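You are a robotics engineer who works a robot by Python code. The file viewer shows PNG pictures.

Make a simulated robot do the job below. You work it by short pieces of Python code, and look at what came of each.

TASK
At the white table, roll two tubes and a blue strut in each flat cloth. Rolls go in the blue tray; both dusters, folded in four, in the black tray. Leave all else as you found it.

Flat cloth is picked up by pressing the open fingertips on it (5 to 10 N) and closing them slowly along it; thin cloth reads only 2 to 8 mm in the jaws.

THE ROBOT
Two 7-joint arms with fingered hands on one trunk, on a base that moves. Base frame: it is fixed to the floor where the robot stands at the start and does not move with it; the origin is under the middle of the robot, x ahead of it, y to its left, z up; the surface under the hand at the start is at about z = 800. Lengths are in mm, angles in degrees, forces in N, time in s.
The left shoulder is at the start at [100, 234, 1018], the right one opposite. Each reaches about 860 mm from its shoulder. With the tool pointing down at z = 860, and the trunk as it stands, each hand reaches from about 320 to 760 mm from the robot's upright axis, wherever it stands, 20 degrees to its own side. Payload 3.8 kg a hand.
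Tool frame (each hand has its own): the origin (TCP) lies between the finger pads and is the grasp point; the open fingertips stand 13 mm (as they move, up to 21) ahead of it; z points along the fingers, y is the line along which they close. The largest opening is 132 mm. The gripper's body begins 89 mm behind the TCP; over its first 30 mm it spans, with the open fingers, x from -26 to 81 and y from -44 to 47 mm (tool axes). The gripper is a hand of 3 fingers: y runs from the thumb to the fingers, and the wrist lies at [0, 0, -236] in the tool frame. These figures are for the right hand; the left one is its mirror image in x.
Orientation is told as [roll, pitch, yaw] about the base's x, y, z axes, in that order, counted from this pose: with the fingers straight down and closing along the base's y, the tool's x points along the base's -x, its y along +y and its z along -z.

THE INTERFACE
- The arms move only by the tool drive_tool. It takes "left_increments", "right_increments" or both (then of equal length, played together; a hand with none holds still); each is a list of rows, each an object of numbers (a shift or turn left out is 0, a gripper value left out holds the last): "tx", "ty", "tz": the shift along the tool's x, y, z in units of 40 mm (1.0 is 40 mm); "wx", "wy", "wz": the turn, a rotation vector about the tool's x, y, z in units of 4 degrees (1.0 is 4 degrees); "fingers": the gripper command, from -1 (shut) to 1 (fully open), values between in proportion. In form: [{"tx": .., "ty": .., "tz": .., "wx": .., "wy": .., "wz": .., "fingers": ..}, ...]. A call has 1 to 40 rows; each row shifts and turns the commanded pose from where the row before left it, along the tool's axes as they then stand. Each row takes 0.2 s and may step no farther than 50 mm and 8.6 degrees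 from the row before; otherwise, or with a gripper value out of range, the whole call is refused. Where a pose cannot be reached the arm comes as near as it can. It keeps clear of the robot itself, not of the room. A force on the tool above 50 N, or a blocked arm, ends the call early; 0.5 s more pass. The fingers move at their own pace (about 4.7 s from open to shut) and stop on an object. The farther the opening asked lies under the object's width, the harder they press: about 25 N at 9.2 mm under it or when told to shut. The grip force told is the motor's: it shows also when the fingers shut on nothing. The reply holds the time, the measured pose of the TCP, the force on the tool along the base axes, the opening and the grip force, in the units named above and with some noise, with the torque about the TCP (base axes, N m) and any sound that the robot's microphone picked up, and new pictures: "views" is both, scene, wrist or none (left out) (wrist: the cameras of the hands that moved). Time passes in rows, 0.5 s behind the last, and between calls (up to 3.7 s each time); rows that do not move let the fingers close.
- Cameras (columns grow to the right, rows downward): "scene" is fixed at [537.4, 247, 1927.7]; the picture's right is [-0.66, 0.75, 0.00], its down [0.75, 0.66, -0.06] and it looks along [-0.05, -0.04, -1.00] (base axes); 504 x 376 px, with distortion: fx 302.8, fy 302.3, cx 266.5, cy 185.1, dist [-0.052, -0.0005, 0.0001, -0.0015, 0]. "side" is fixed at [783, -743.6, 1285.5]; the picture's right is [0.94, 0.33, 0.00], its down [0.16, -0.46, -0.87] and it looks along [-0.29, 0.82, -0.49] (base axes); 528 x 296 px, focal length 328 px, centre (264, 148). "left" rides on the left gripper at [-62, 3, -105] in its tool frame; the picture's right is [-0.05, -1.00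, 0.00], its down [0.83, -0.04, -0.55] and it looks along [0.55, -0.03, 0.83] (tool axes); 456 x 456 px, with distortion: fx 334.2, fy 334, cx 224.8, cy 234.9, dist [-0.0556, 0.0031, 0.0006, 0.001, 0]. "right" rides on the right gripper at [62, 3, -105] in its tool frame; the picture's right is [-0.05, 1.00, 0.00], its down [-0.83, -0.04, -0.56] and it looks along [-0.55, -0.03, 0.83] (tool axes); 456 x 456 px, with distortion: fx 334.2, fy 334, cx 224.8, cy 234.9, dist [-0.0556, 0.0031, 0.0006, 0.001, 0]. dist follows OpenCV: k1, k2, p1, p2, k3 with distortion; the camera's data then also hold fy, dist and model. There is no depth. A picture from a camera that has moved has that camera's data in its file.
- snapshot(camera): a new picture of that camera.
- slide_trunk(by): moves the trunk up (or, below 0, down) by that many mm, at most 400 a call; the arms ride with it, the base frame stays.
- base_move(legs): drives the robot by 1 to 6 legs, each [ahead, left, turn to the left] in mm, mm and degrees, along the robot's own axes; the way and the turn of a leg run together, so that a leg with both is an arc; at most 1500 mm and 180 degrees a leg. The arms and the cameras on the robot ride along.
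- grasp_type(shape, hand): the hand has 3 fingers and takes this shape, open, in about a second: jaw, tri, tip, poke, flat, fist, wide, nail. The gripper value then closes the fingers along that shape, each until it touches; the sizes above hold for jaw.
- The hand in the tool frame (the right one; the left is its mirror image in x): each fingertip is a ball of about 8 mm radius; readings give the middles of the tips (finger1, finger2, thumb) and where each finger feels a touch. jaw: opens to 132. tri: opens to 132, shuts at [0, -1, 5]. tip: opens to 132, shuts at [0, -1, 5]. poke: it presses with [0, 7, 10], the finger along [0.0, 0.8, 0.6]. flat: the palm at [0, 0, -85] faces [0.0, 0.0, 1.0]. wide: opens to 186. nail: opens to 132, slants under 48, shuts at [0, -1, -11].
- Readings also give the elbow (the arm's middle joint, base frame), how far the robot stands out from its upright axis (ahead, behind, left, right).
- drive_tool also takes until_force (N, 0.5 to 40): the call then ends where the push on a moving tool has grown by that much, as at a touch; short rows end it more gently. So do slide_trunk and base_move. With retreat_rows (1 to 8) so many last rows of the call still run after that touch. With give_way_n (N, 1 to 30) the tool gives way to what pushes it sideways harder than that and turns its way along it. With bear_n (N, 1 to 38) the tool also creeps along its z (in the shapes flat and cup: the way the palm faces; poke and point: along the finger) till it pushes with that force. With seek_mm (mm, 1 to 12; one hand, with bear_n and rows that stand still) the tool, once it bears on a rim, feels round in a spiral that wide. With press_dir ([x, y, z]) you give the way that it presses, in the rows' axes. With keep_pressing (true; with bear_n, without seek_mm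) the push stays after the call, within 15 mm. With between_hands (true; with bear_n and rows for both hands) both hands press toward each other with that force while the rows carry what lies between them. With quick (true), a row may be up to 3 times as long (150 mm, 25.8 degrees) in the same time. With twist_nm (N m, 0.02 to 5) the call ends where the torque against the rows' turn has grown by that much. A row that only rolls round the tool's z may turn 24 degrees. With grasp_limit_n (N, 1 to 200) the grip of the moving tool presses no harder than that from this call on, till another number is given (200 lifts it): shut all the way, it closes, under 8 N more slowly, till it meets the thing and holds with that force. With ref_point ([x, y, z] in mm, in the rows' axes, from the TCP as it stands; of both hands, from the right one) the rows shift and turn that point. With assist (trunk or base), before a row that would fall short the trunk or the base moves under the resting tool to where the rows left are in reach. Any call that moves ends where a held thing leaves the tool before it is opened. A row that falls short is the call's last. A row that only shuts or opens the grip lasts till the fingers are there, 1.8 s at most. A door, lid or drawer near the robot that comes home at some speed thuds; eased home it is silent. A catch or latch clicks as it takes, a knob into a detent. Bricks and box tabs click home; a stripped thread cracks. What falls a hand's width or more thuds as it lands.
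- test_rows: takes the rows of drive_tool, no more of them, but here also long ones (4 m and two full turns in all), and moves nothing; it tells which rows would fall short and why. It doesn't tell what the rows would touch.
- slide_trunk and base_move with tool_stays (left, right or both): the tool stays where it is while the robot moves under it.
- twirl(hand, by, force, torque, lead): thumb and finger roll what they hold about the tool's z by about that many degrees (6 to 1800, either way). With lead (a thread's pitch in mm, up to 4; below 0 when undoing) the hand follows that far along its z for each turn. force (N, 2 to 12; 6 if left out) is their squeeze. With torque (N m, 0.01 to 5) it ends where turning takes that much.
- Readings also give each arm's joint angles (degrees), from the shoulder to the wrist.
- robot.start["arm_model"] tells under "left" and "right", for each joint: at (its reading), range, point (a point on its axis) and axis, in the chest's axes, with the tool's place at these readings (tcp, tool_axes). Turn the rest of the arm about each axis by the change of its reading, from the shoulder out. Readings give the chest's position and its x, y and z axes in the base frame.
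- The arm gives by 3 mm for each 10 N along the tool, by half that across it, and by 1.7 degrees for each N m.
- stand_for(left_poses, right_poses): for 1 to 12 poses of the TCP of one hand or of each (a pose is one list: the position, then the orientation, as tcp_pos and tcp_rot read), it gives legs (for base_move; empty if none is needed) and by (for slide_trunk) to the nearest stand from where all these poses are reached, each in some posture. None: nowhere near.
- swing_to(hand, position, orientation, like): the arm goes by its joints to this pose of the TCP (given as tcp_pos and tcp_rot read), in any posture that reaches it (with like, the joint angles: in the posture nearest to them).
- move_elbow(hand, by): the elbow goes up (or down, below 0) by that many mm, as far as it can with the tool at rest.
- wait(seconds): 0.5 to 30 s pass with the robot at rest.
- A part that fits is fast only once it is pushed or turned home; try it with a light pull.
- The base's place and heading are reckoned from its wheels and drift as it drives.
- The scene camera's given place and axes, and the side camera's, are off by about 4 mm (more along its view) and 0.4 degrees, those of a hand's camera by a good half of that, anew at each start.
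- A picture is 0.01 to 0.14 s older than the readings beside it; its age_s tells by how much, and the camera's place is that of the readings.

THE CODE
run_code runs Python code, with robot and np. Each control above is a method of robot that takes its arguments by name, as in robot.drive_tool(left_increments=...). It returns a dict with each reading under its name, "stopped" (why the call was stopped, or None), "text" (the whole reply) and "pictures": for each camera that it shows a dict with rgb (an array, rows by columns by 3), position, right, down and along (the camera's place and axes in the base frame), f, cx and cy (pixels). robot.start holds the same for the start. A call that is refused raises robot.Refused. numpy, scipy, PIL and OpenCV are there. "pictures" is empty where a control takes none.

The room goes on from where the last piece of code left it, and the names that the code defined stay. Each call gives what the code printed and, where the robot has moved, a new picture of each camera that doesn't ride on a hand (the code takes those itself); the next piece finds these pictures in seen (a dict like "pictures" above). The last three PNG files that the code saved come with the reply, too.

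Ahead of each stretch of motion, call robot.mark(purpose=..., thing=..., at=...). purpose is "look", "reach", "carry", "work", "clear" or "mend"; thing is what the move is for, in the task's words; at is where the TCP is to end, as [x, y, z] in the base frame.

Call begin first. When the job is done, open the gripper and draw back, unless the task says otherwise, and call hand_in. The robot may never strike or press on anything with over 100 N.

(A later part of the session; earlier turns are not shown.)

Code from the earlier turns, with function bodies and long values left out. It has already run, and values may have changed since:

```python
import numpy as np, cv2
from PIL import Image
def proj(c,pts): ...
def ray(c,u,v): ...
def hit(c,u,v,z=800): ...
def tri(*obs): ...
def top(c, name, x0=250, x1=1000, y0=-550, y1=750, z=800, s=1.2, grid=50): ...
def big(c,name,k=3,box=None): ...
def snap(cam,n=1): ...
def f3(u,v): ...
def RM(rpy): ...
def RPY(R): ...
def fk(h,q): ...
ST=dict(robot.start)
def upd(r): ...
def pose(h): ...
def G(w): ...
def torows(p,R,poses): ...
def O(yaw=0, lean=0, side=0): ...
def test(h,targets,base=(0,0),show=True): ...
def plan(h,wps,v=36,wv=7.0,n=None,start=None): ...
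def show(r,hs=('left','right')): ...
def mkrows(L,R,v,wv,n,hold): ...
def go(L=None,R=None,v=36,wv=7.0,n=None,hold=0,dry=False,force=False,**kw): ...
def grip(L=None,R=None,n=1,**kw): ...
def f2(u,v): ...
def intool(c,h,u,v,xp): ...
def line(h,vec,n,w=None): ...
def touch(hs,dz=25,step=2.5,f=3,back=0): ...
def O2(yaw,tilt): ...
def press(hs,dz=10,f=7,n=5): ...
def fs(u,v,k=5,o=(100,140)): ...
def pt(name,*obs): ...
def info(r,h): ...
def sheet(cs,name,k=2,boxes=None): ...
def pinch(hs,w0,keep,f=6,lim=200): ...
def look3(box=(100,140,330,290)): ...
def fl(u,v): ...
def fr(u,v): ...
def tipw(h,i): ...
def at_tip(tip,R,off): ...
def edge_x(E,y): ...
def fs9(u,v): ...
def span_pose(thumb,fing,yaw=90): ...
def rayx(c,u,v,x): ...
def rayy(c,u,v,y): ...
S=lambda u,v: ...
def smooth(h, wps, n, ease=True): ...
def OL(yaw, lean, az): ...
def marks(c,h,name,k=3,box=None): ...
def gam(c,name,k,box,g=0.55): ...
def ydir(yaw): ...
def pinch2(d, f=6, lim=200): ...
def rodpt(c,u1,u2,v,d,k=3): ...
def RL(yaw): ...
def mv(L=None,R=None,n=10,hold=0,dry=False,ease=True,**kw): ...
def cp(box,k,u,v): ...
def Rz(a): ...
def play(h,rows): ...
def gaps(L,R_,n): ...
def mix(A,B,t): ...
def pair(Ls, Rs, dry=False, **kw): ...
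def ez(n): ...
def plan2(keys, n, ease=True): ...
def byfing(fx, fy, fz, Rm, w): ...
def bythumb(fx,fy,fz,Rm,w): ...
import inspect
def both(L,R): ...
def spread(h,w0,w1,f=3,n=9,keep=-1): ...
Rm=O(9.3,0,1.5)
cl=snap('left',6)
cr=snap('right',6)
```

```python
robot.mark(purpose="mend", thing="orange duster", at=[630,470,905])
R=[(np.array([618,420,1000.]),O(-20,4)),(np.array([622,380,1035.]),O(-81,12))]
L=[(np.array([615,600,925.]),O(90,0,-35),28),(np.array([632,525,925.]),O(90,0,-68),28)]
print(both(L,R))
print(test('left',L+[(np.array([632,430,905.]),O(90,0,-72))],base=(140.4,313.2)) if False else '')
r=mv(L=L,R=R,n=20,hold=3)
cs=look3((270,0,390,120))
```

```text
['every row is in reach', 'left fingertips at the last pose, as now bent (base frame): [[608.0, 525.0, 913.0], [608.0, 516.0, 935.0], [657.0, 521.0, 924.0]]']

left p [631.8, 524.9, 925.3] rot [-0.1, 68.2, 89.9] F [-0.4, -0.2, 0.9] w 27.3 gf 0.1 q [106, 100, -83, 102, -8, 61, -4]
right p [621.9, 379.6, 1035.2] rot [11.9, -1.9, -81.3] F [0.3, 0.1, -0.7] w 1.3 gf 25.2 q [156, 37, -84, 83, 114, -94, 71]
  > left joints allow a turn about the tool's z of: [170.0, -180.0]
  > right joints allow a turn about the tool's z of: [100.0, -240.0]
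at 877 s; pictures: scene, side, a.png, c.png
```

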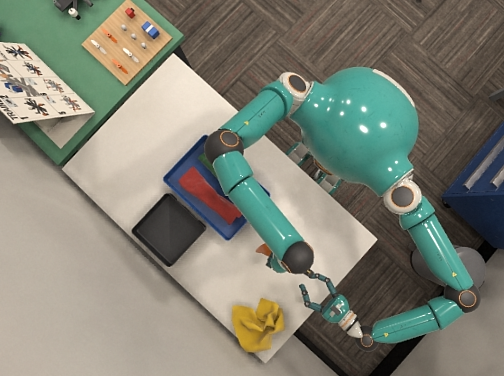

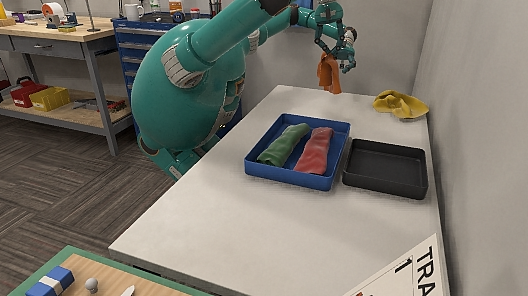

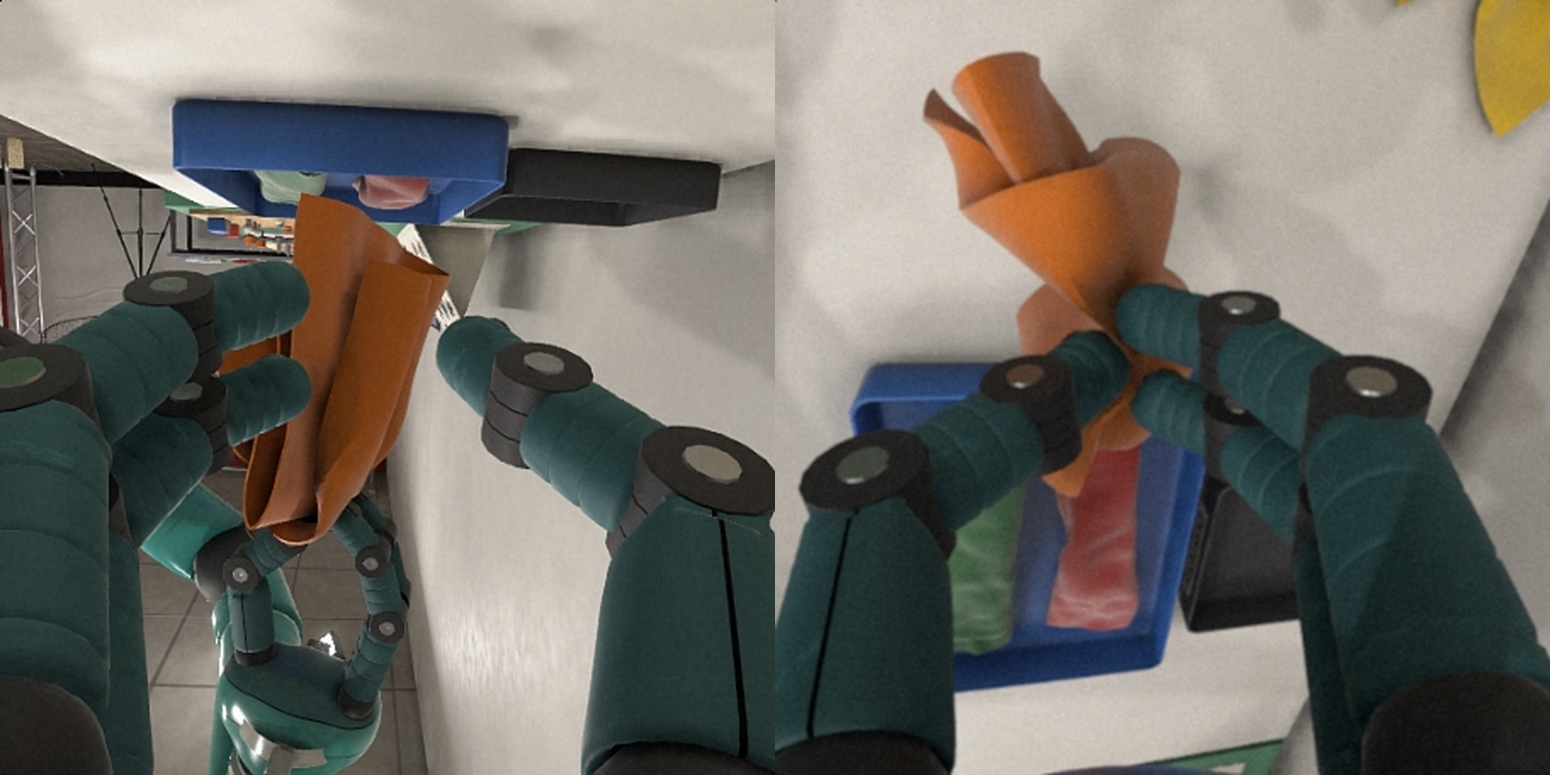

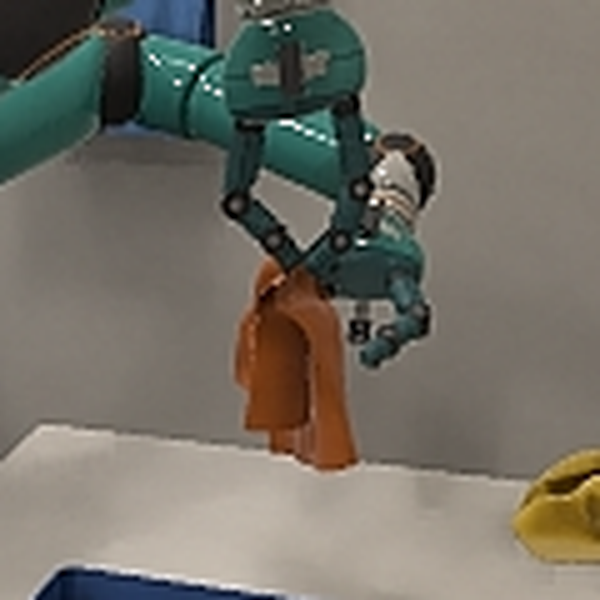

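```python
cl=snap('left',6); cr=snap('right',6); sd=snap('side',6)
gam(cl,'a.png',5,(100,90,300,350),0.6)
Image.open('a.png').rotate(180).save('a.png')
gam(cr,'b.png',4,(60,0,280,310),0.7)
gam(sd,'c.png',18,(305,40,365,105),0.7)
pt('C',(cl,*fl(303,194)),(cr,*fr(1038,57)))
pt('C',(cl,*fl(303,194)),(sd,*cp((270,0,390,120),5,272,452)))
pt('fold corner L',(cl,*fl(448,275)),(sd,*cp((270,0,390,120),5,357,462)))
```

```text
C [602.  426.8 876.3] [0.1 0.1]
C [603.6 433.6 876.9] [0.7 0.7]
fold corner L [670.5 356.5 902.5] [3.8 3.8]
at 877 s; pictures: a.png, b.png, c.png
```

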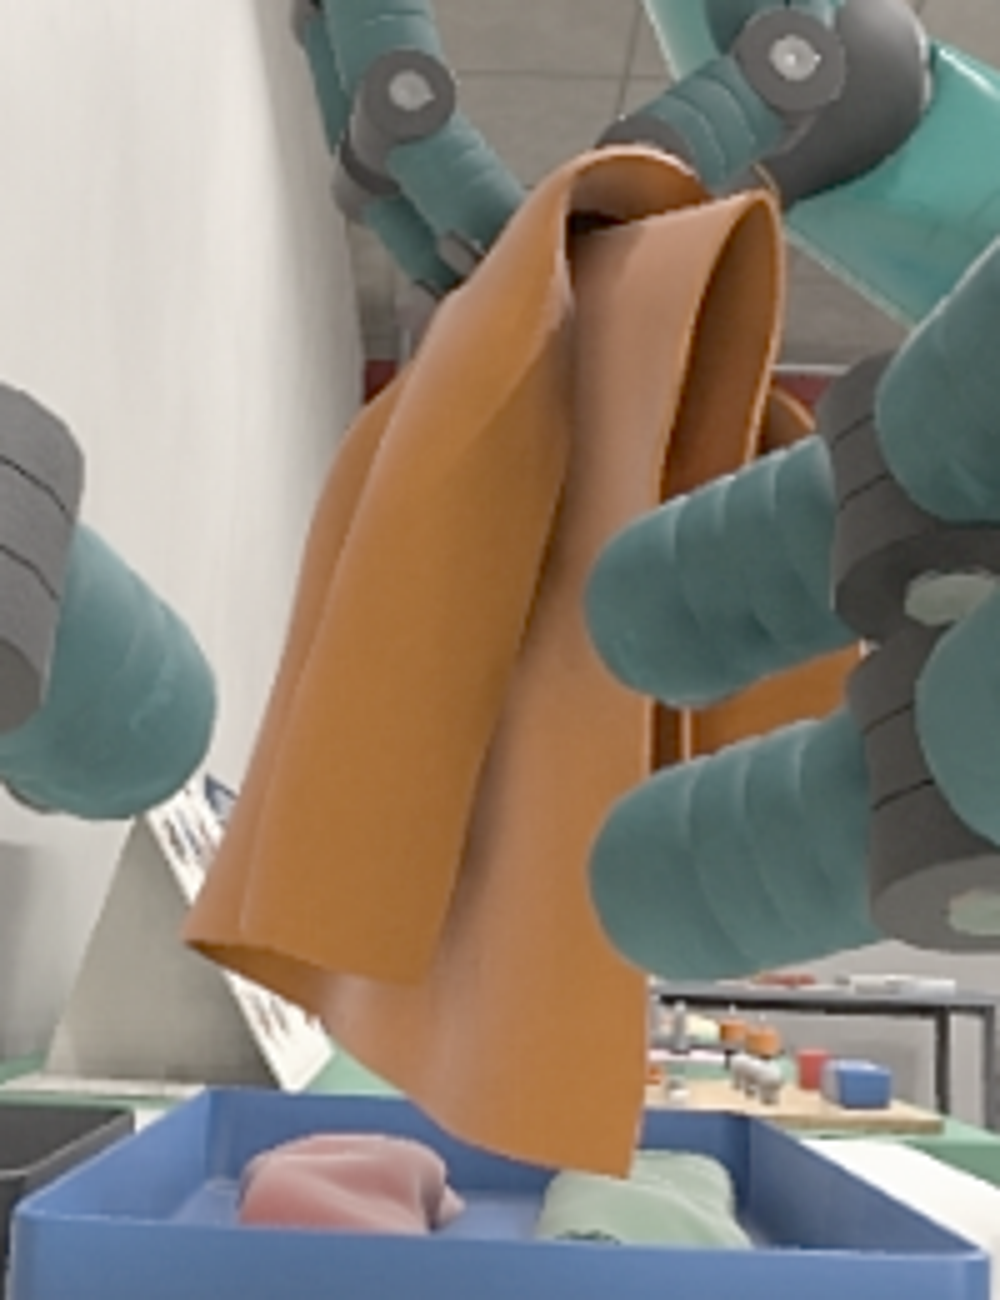

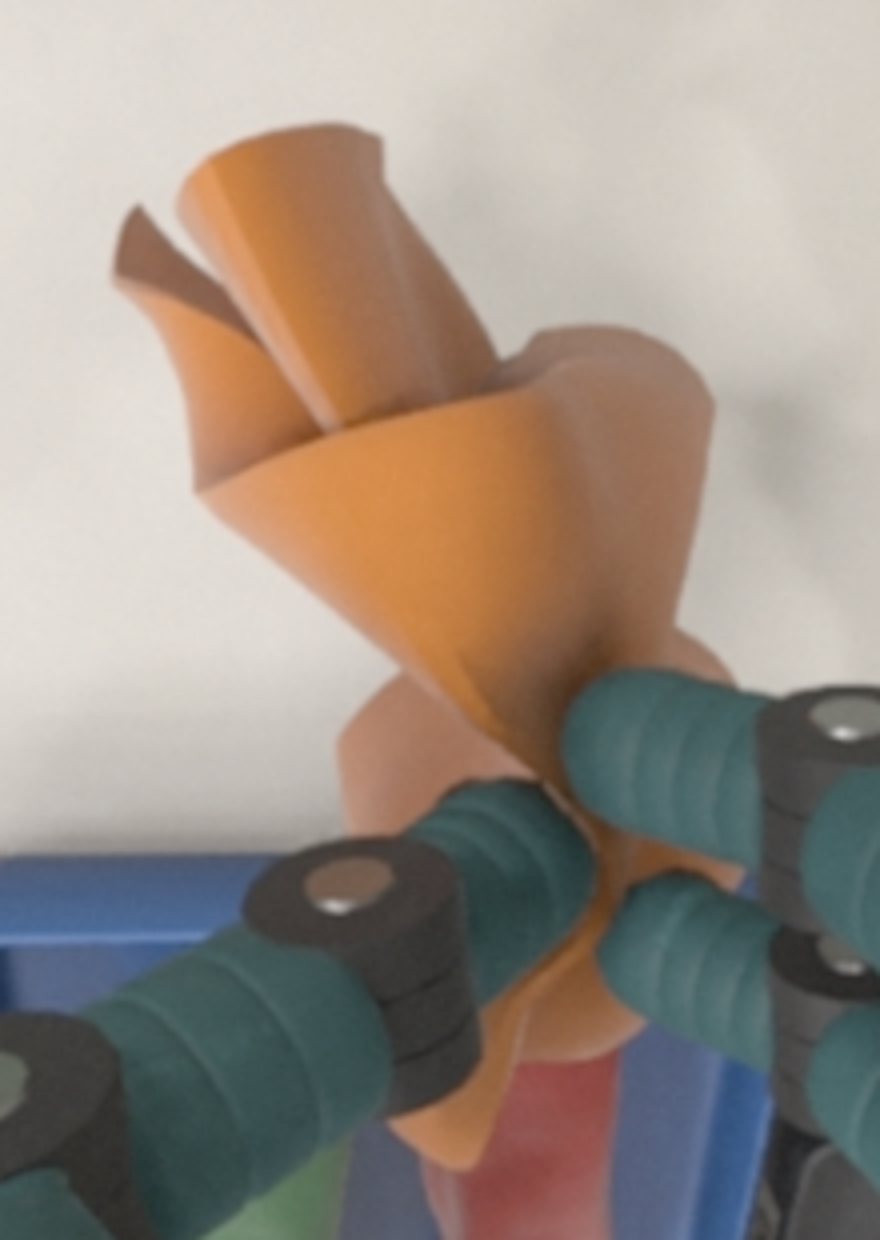

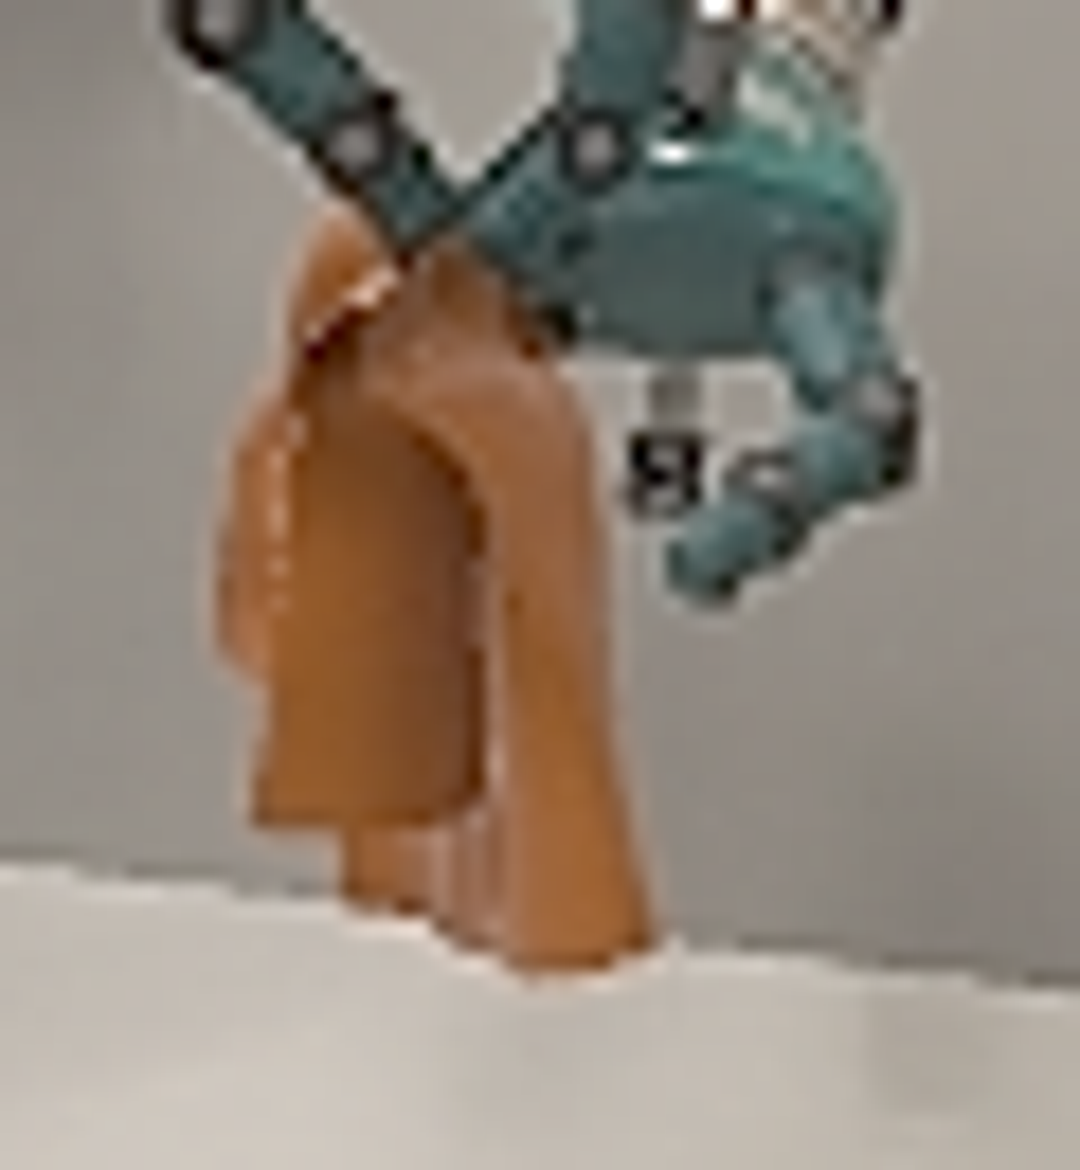

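```python
fa=lambda u,v:(100+(1000-u)/5-0.5,90+(1300-v)/5-0.5)
sb=(305,40,365,105)
for (u,v) in [(630,1176),(540,1162),(450,1140),(400,1090),(325,1020)]:
    print((u,v),[np.round(rayy(cl,*fa(u,v),y),0) for y in (435,415,395)])
for (u,v) in [(345,905),(430,920),(470,945),(510,965)]:
    print('side',(u,v),[np.round(rayy(sd,*cp(sb,18,u,v),y),0) for y in (435,415,395)])
for (u,v) in [(645,950),(650,700),(665,480)]:
    print('edge',(u,v),[np.round(rayy(cl,*fa(u,v),y),0) for y in (440,430)])
pt('spine front',(cl,*fa(770,195)),(cr,*cp((60,0,280,310),4,200,170)))
pt('D',(cl,*fa(688,760)),(cr,*cp((60,0,280,310),4,138,205)))
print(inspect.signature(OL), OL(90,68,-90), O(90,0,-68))
```

```text
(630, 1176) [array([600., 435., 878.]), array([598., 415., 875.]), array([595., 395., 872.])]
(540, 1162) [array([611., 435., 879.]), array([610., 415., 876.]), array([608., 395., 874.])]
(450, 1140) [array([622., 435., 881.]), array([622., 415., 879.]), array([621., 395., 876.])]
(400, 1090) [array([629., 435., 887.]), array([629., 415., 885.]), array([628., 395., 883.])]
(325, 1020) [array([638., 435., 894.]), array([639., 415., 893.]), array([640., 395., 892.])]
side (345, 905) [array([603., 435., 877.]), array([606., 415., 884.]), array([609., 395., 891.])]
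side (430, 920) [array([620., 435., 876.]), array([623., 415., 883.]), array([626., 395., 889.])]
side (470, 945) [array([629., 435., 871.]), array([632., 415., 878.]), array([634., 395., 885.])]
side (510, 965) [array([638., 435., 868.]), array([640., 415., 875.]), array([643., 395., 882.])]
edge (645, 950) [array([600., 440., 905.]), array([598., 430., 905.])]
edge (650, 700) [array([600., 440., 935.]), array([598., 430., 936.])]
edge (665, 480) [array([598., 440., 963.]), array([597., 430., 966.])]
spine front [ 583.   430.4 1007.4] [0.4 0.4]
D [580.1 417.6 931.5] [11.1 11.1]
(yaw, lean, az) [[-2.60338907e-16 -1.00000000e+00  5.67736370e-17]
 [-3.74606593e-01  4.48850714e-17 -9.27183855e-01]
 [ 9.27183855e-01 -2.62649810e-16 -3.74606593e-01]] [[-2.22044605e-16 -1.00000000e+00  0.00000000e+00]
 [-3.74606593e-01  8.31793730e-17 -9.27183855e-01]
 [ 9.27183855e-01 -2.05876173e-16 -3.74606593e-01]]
at 877 s; pictures: none, as the robot has not moved
```

```python
pr,Rr=pose('right')
R=[(pr,O(-116,12))]
L=[(np.array([612,470,920.]),OL(122,66,-58),28)]
print(both(L,R))
r=mv(L=L,R=R,n=10,hold=4)
cs=look3((270,0,390,120))
```

```text
['every row is in reach', 'left fingertips at the last pose, as now bent (base frame): [[593.0, 459.0, 907.0], [598.0, 450.0, 929.0], [634.0, 478.0, 918.0]]']
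left p [612.2, 470.5, 920.5] rot [-0.2, 66.2, 121.9] F [-0.4, 0.7, 0.9] w 27.3 gf 0.0 q [101, 112, -76, 138, -43, 10, 46]
right p [621.9, 380.2, 1035.2] rot [11.0, 5.5, -115.5] F [0.4, 0.1, -0.6] w 1.3 gf 25.0 q [157, 37, -85, 83, 114, -93, 106]
  > left joints allow a turn about the tool's z of: [220.0, -130.0]
  > right joints allow a turn about the tool's z of: [70.0, -280.0]
at 880 s; pictures: scene, side, a.png, c.png
```

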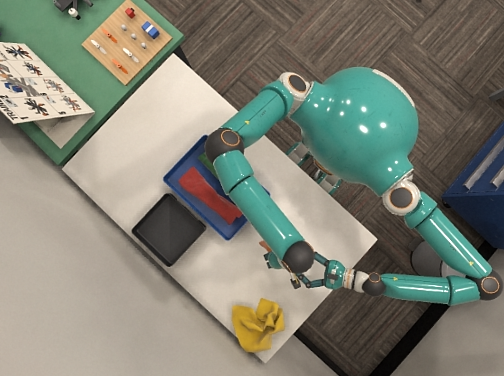

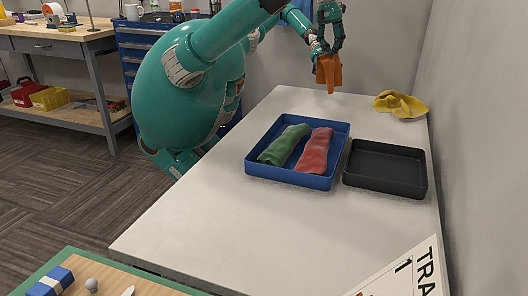

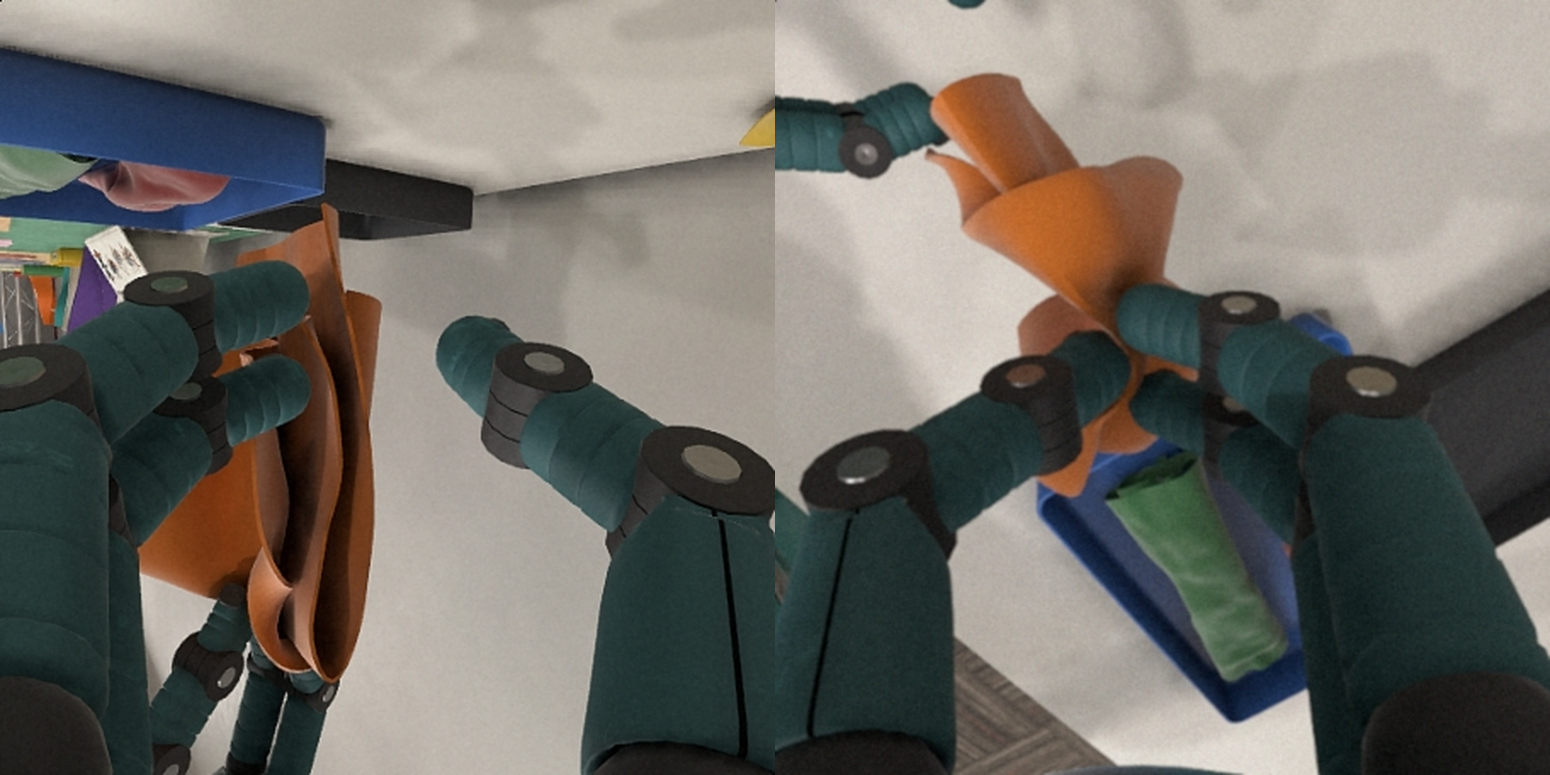

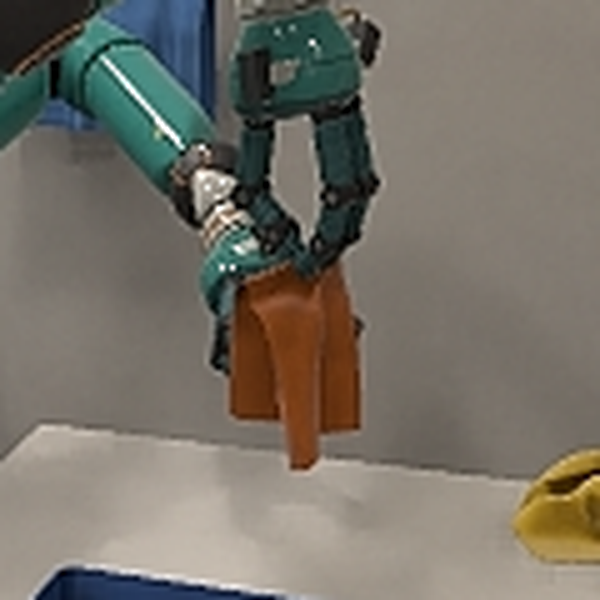

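```python
cl=snap('left',4); cr=snap('right',4)
pl,Rl=pose('left')
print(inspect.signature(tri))
for uv in [(1020,77),(1000,73)]:
    P=pt('C',(cl,*fl(325,204)),(cr,*fr(*uv)))
P1=pt('C',(cl,*fl(325,204)),(cr,*fr(1020,77)))
print(P1)
gam(cl,'a.png',7,(130,100,250,270),0.6)
gam(cr,'b.png',7,(50,20,210,140),0.6)
```

```text
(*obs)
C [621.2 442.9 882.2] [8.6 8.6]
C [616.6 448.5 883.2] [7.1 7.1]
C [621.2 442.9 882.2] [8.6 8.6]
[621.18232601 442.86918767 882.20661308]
at 880 s; pictures: a.png, b.png
```

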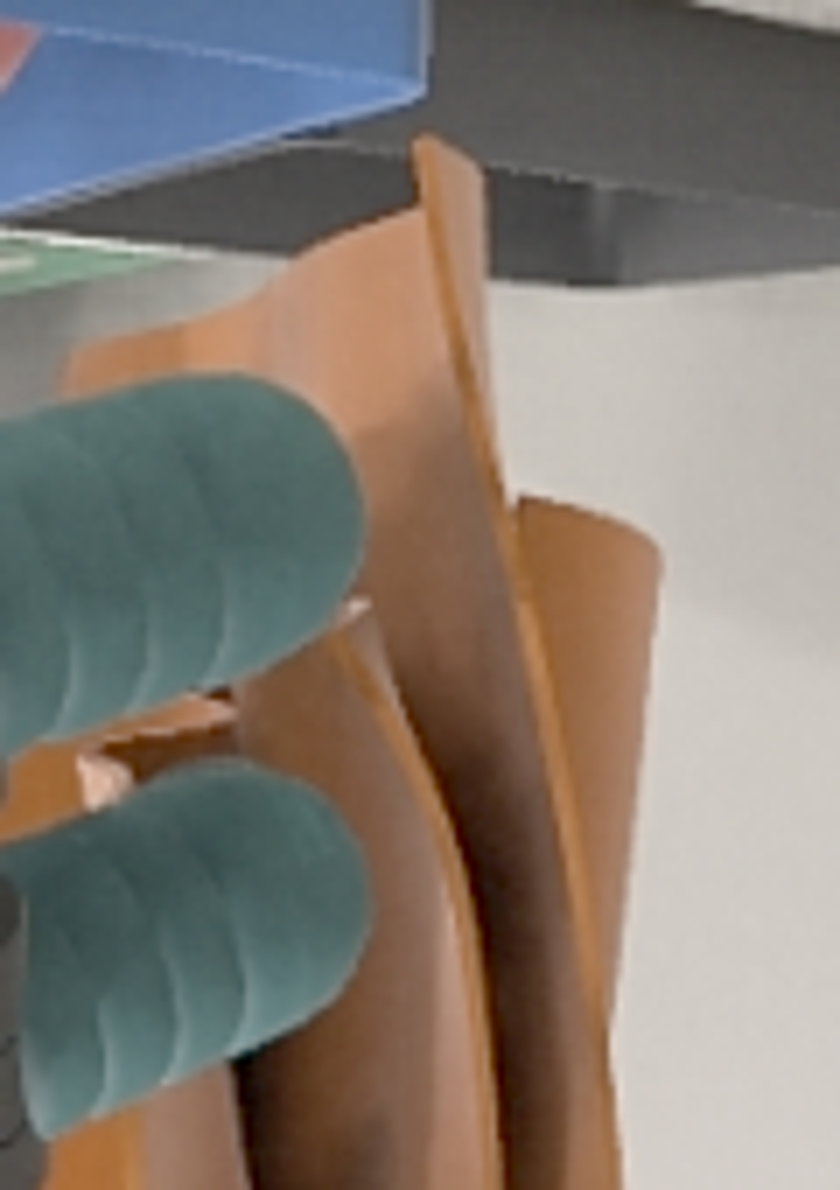

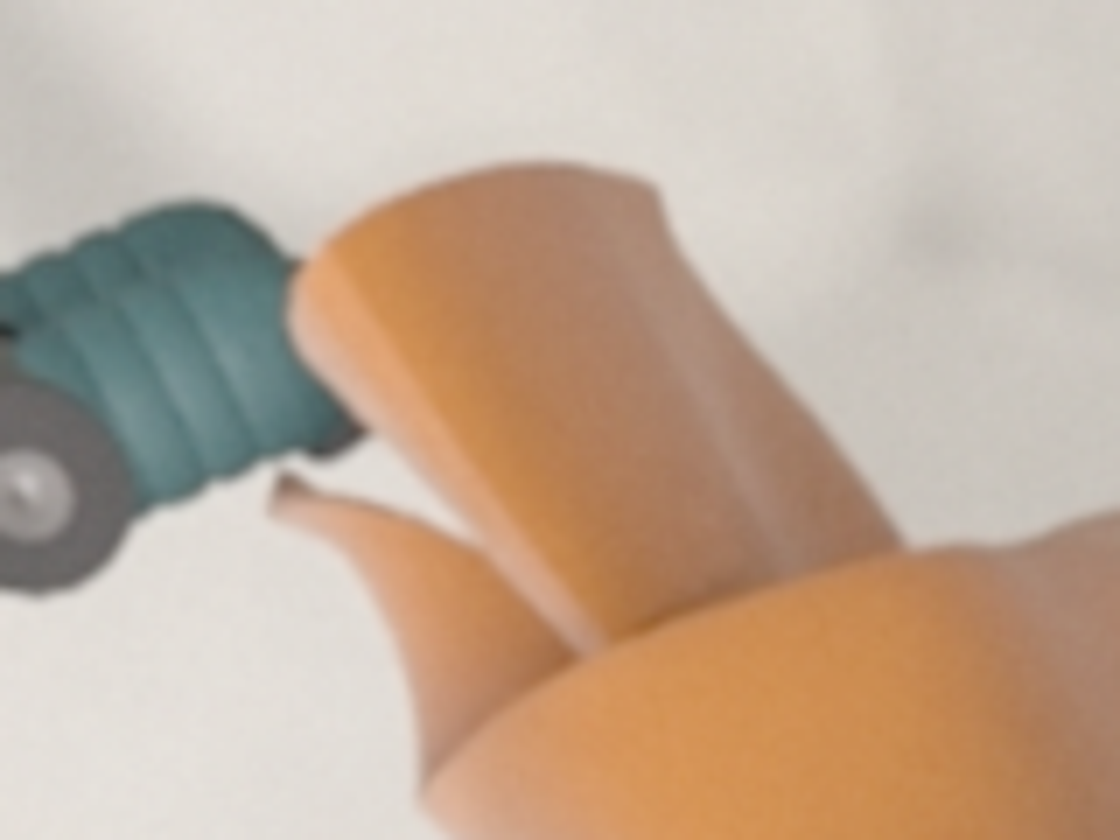

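```python
c1=cl; u1=(130+422/7-0.5,100+135/7-0.5)
for y in (450,440,430,420): 
    P=rayy(c1,*u1,y); print(np.round(P,1), np.round(Rl.T@(P-pl),1))
tg=pl+Rl@np.array([-17,8,18.]); print(tg)
r=mv(L=[(tg,Rl)],n=4,hold=2)
cs=look3((270,0,390,120))
c2=snap('left',4)
gam(c2,'b.png',7,(150,120,290,290),0.6)
```

```text
[607.3 450.  883.6] [-27.7  15.1  28.4]
[612.4 440.  881.9] [-24.9  16.1  39.3]
[617.5 430.  880.1] [-22.   17.1  50.3]
[622.6 420.  878.3] [-19.1  18.1  61.2]
[610.55282511 458.12634302 897.67064548]
left p [610.3, 457.2, 897.7] rot [0.1, 66.3, 122.0] F [-0.2, 0.2, 0.9] w 27.3 gf 0.1 q [98, 108, -77, 139, -61, 6, 62]
  > left joints allow a turn about the tool's z of: [240.0, -110.0]
at 882 s; pictures: scene, side, a.png, c.png, b.png
```

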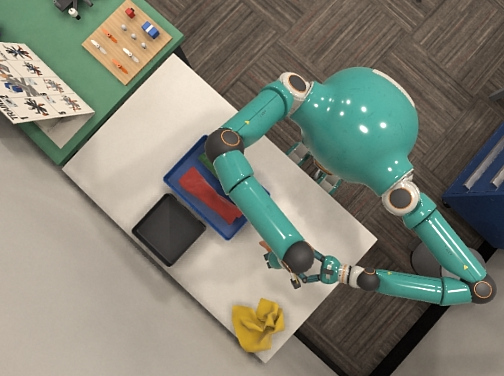

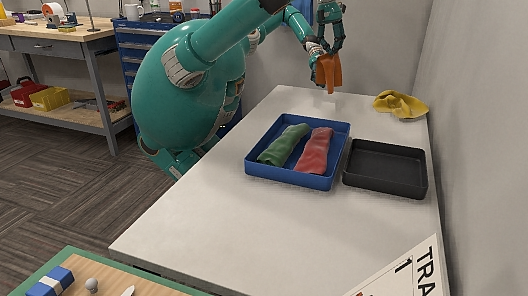

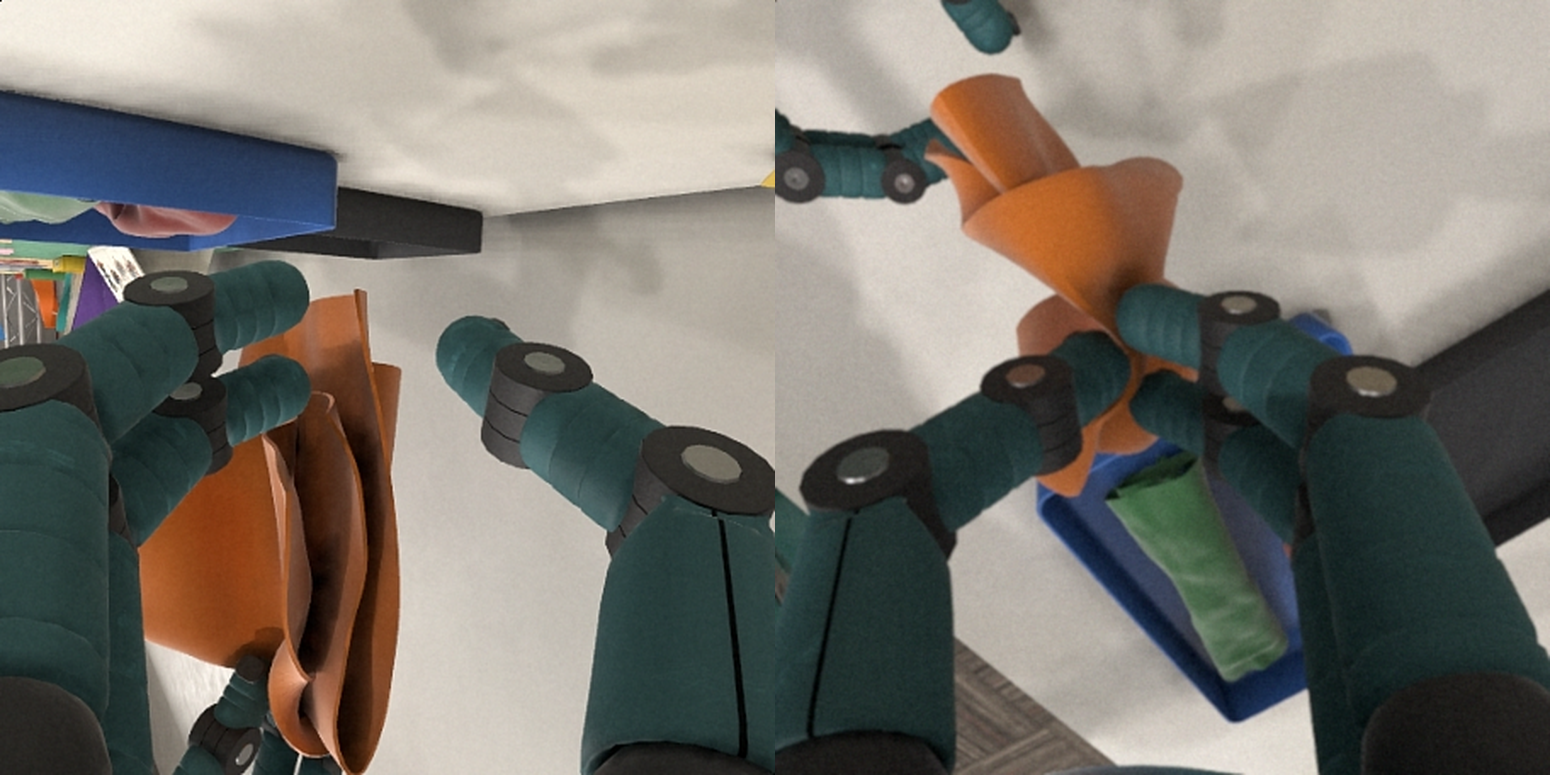

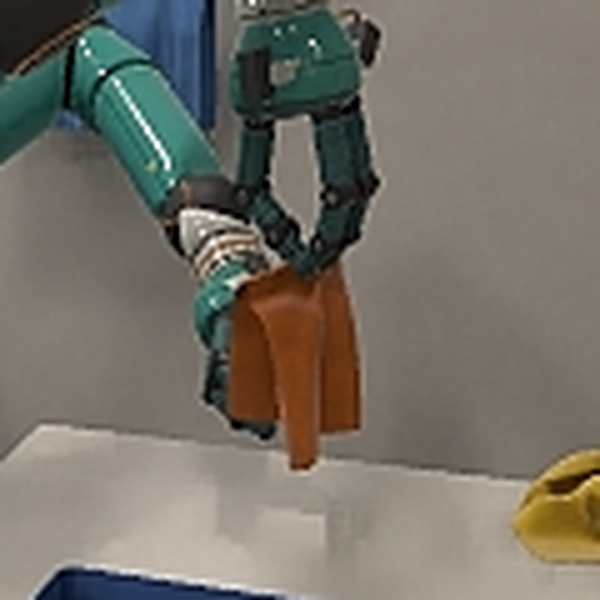

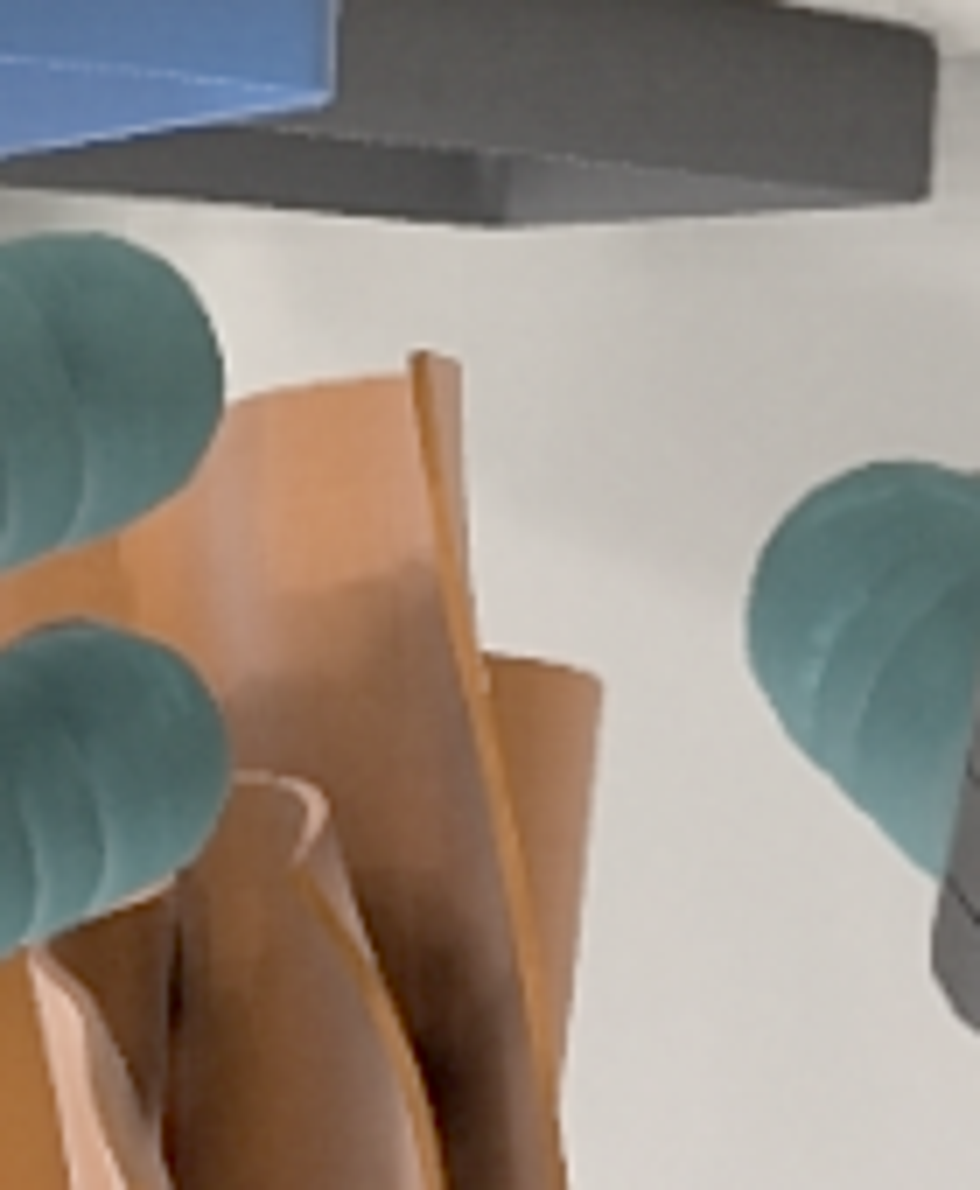

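```python
u2=(150+418/7-0.5,120+352/7-0.5)
pl,Rl=pose('left')
PC=pt('C',(c1,*u1),(c2,*u2)); print(np.round(Rl.T@(PC-pl),1))
PD=pt('D',(c1,130+330/7-0.5,100+635/7-0.5),(c2,150+295/7-0.5,120+866/7-0.5)); print(np.round(Rl.T@(PD-pl),1))
PA=pt('A',(c1,130+520/7-0.5,100+497/7-0.5),(c2,150+484/7-0.5,120+652/7-0.5)); print(np.round(Rl.T@(PA-pl),1))
```

```text
C [616.8 432.7 880.3] [0.6 0.6]
[-6.2  7.4 29.2]
D [612.5 428.4 912.6] [0.1 0.1]
[23.9 13.3 17.4]
A [640.6 404.5 902.4] [0.3 0.3]
[28.7  2.1 53.8]
at 882 s; pictures: none, as the robot has not moved
```

```python
r=mv(L=[(np.array([611,444,891.]),Rl,26),(np.array([626.5,419,890.]),Rl,24)],n=7)
r=grip(L=-1,n=1) if False else None
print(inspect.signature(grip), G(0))
r=robot.drive_tool(left_increments=[dict(fingers=-1)]+[dict()]*3); upd(r); show(r,['left'])
print(ST['left_fingertips'])
cs=look3((270,0,390,120))
```

```text
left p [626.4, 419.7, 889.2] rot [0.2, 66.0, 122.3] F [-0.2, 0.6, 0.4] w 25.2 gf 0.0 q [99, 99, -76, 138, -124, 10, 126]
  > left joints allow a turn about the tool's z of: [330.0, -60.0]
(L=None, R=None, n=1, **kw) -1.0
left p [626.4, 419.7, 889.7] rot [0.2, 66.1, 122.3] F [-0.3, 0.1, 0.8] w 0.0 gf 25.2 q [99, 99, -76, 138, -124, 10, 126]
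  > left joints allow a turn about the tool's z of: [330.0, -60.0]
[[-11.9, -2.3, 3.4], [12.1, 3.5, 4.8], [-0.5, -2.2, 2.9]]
at 886 s; pictures: scene, side, a.png, c.png
```

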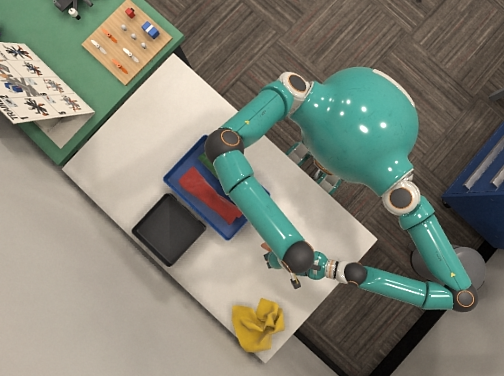

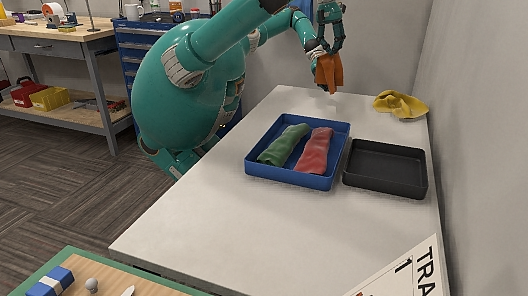

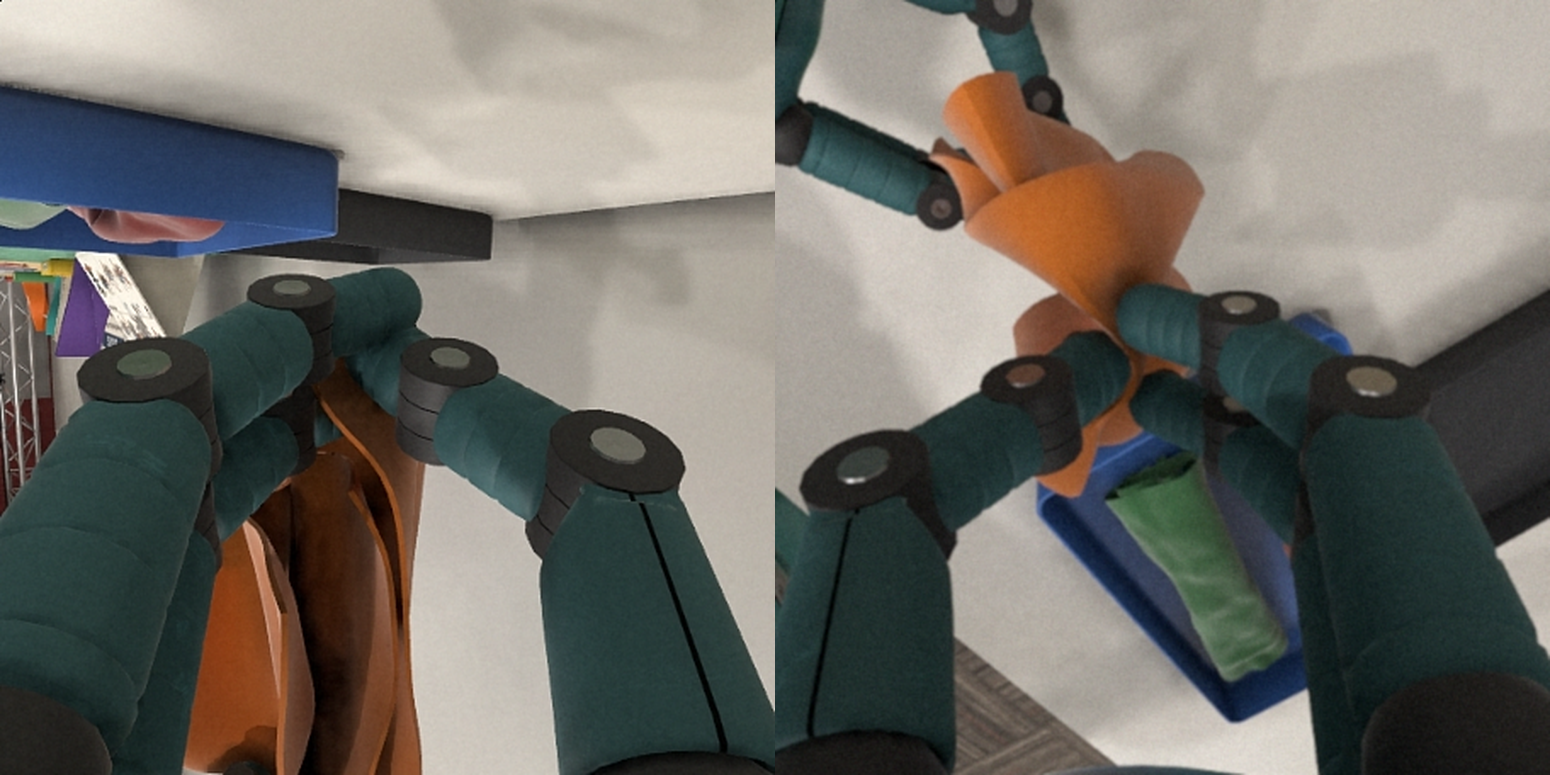

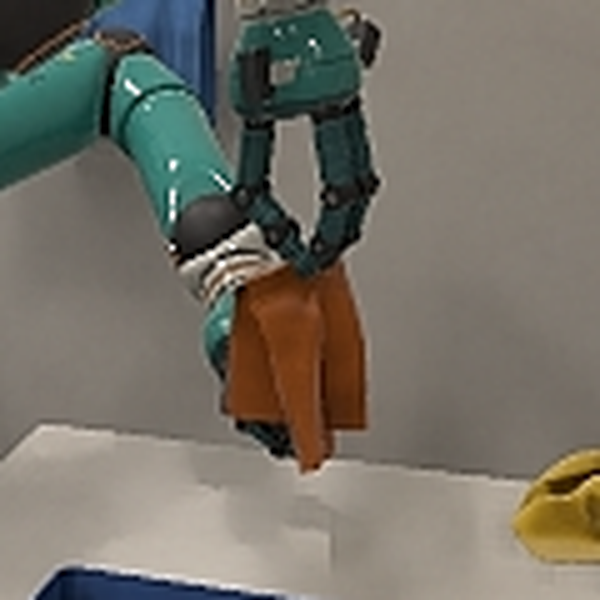

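```python
L=[(np.array([620,455,905.]),OL(110,60,-70)),(np.array([610,500,965.]),OL(100,50,-80))]
print(test('left',L,base=(140.4,313.2)))
r=mv(L=L,n=12,hold=1)
print(ST['left_fingertips'])
cs=look3((270,0,390,120))
```

```text
every row is in reach
left p [610.1, 499.8, 965.3] rot [-0.1, 49.8, 99.8] F [-0.3, -0.3, 0.7] w 0.0 gf 25.1 q [75, 99, -26, 115, -44, 61, 46]
  > left joints allow a turn about the tool's z of: [240.0, -130.0]
[[-11.9, -2.3, 3.4], [12.1, 3.5, 4.8], [-0.5, -2.2, 2.9]]
at 891 s; pictures: scene, side, a.png, c.png
```

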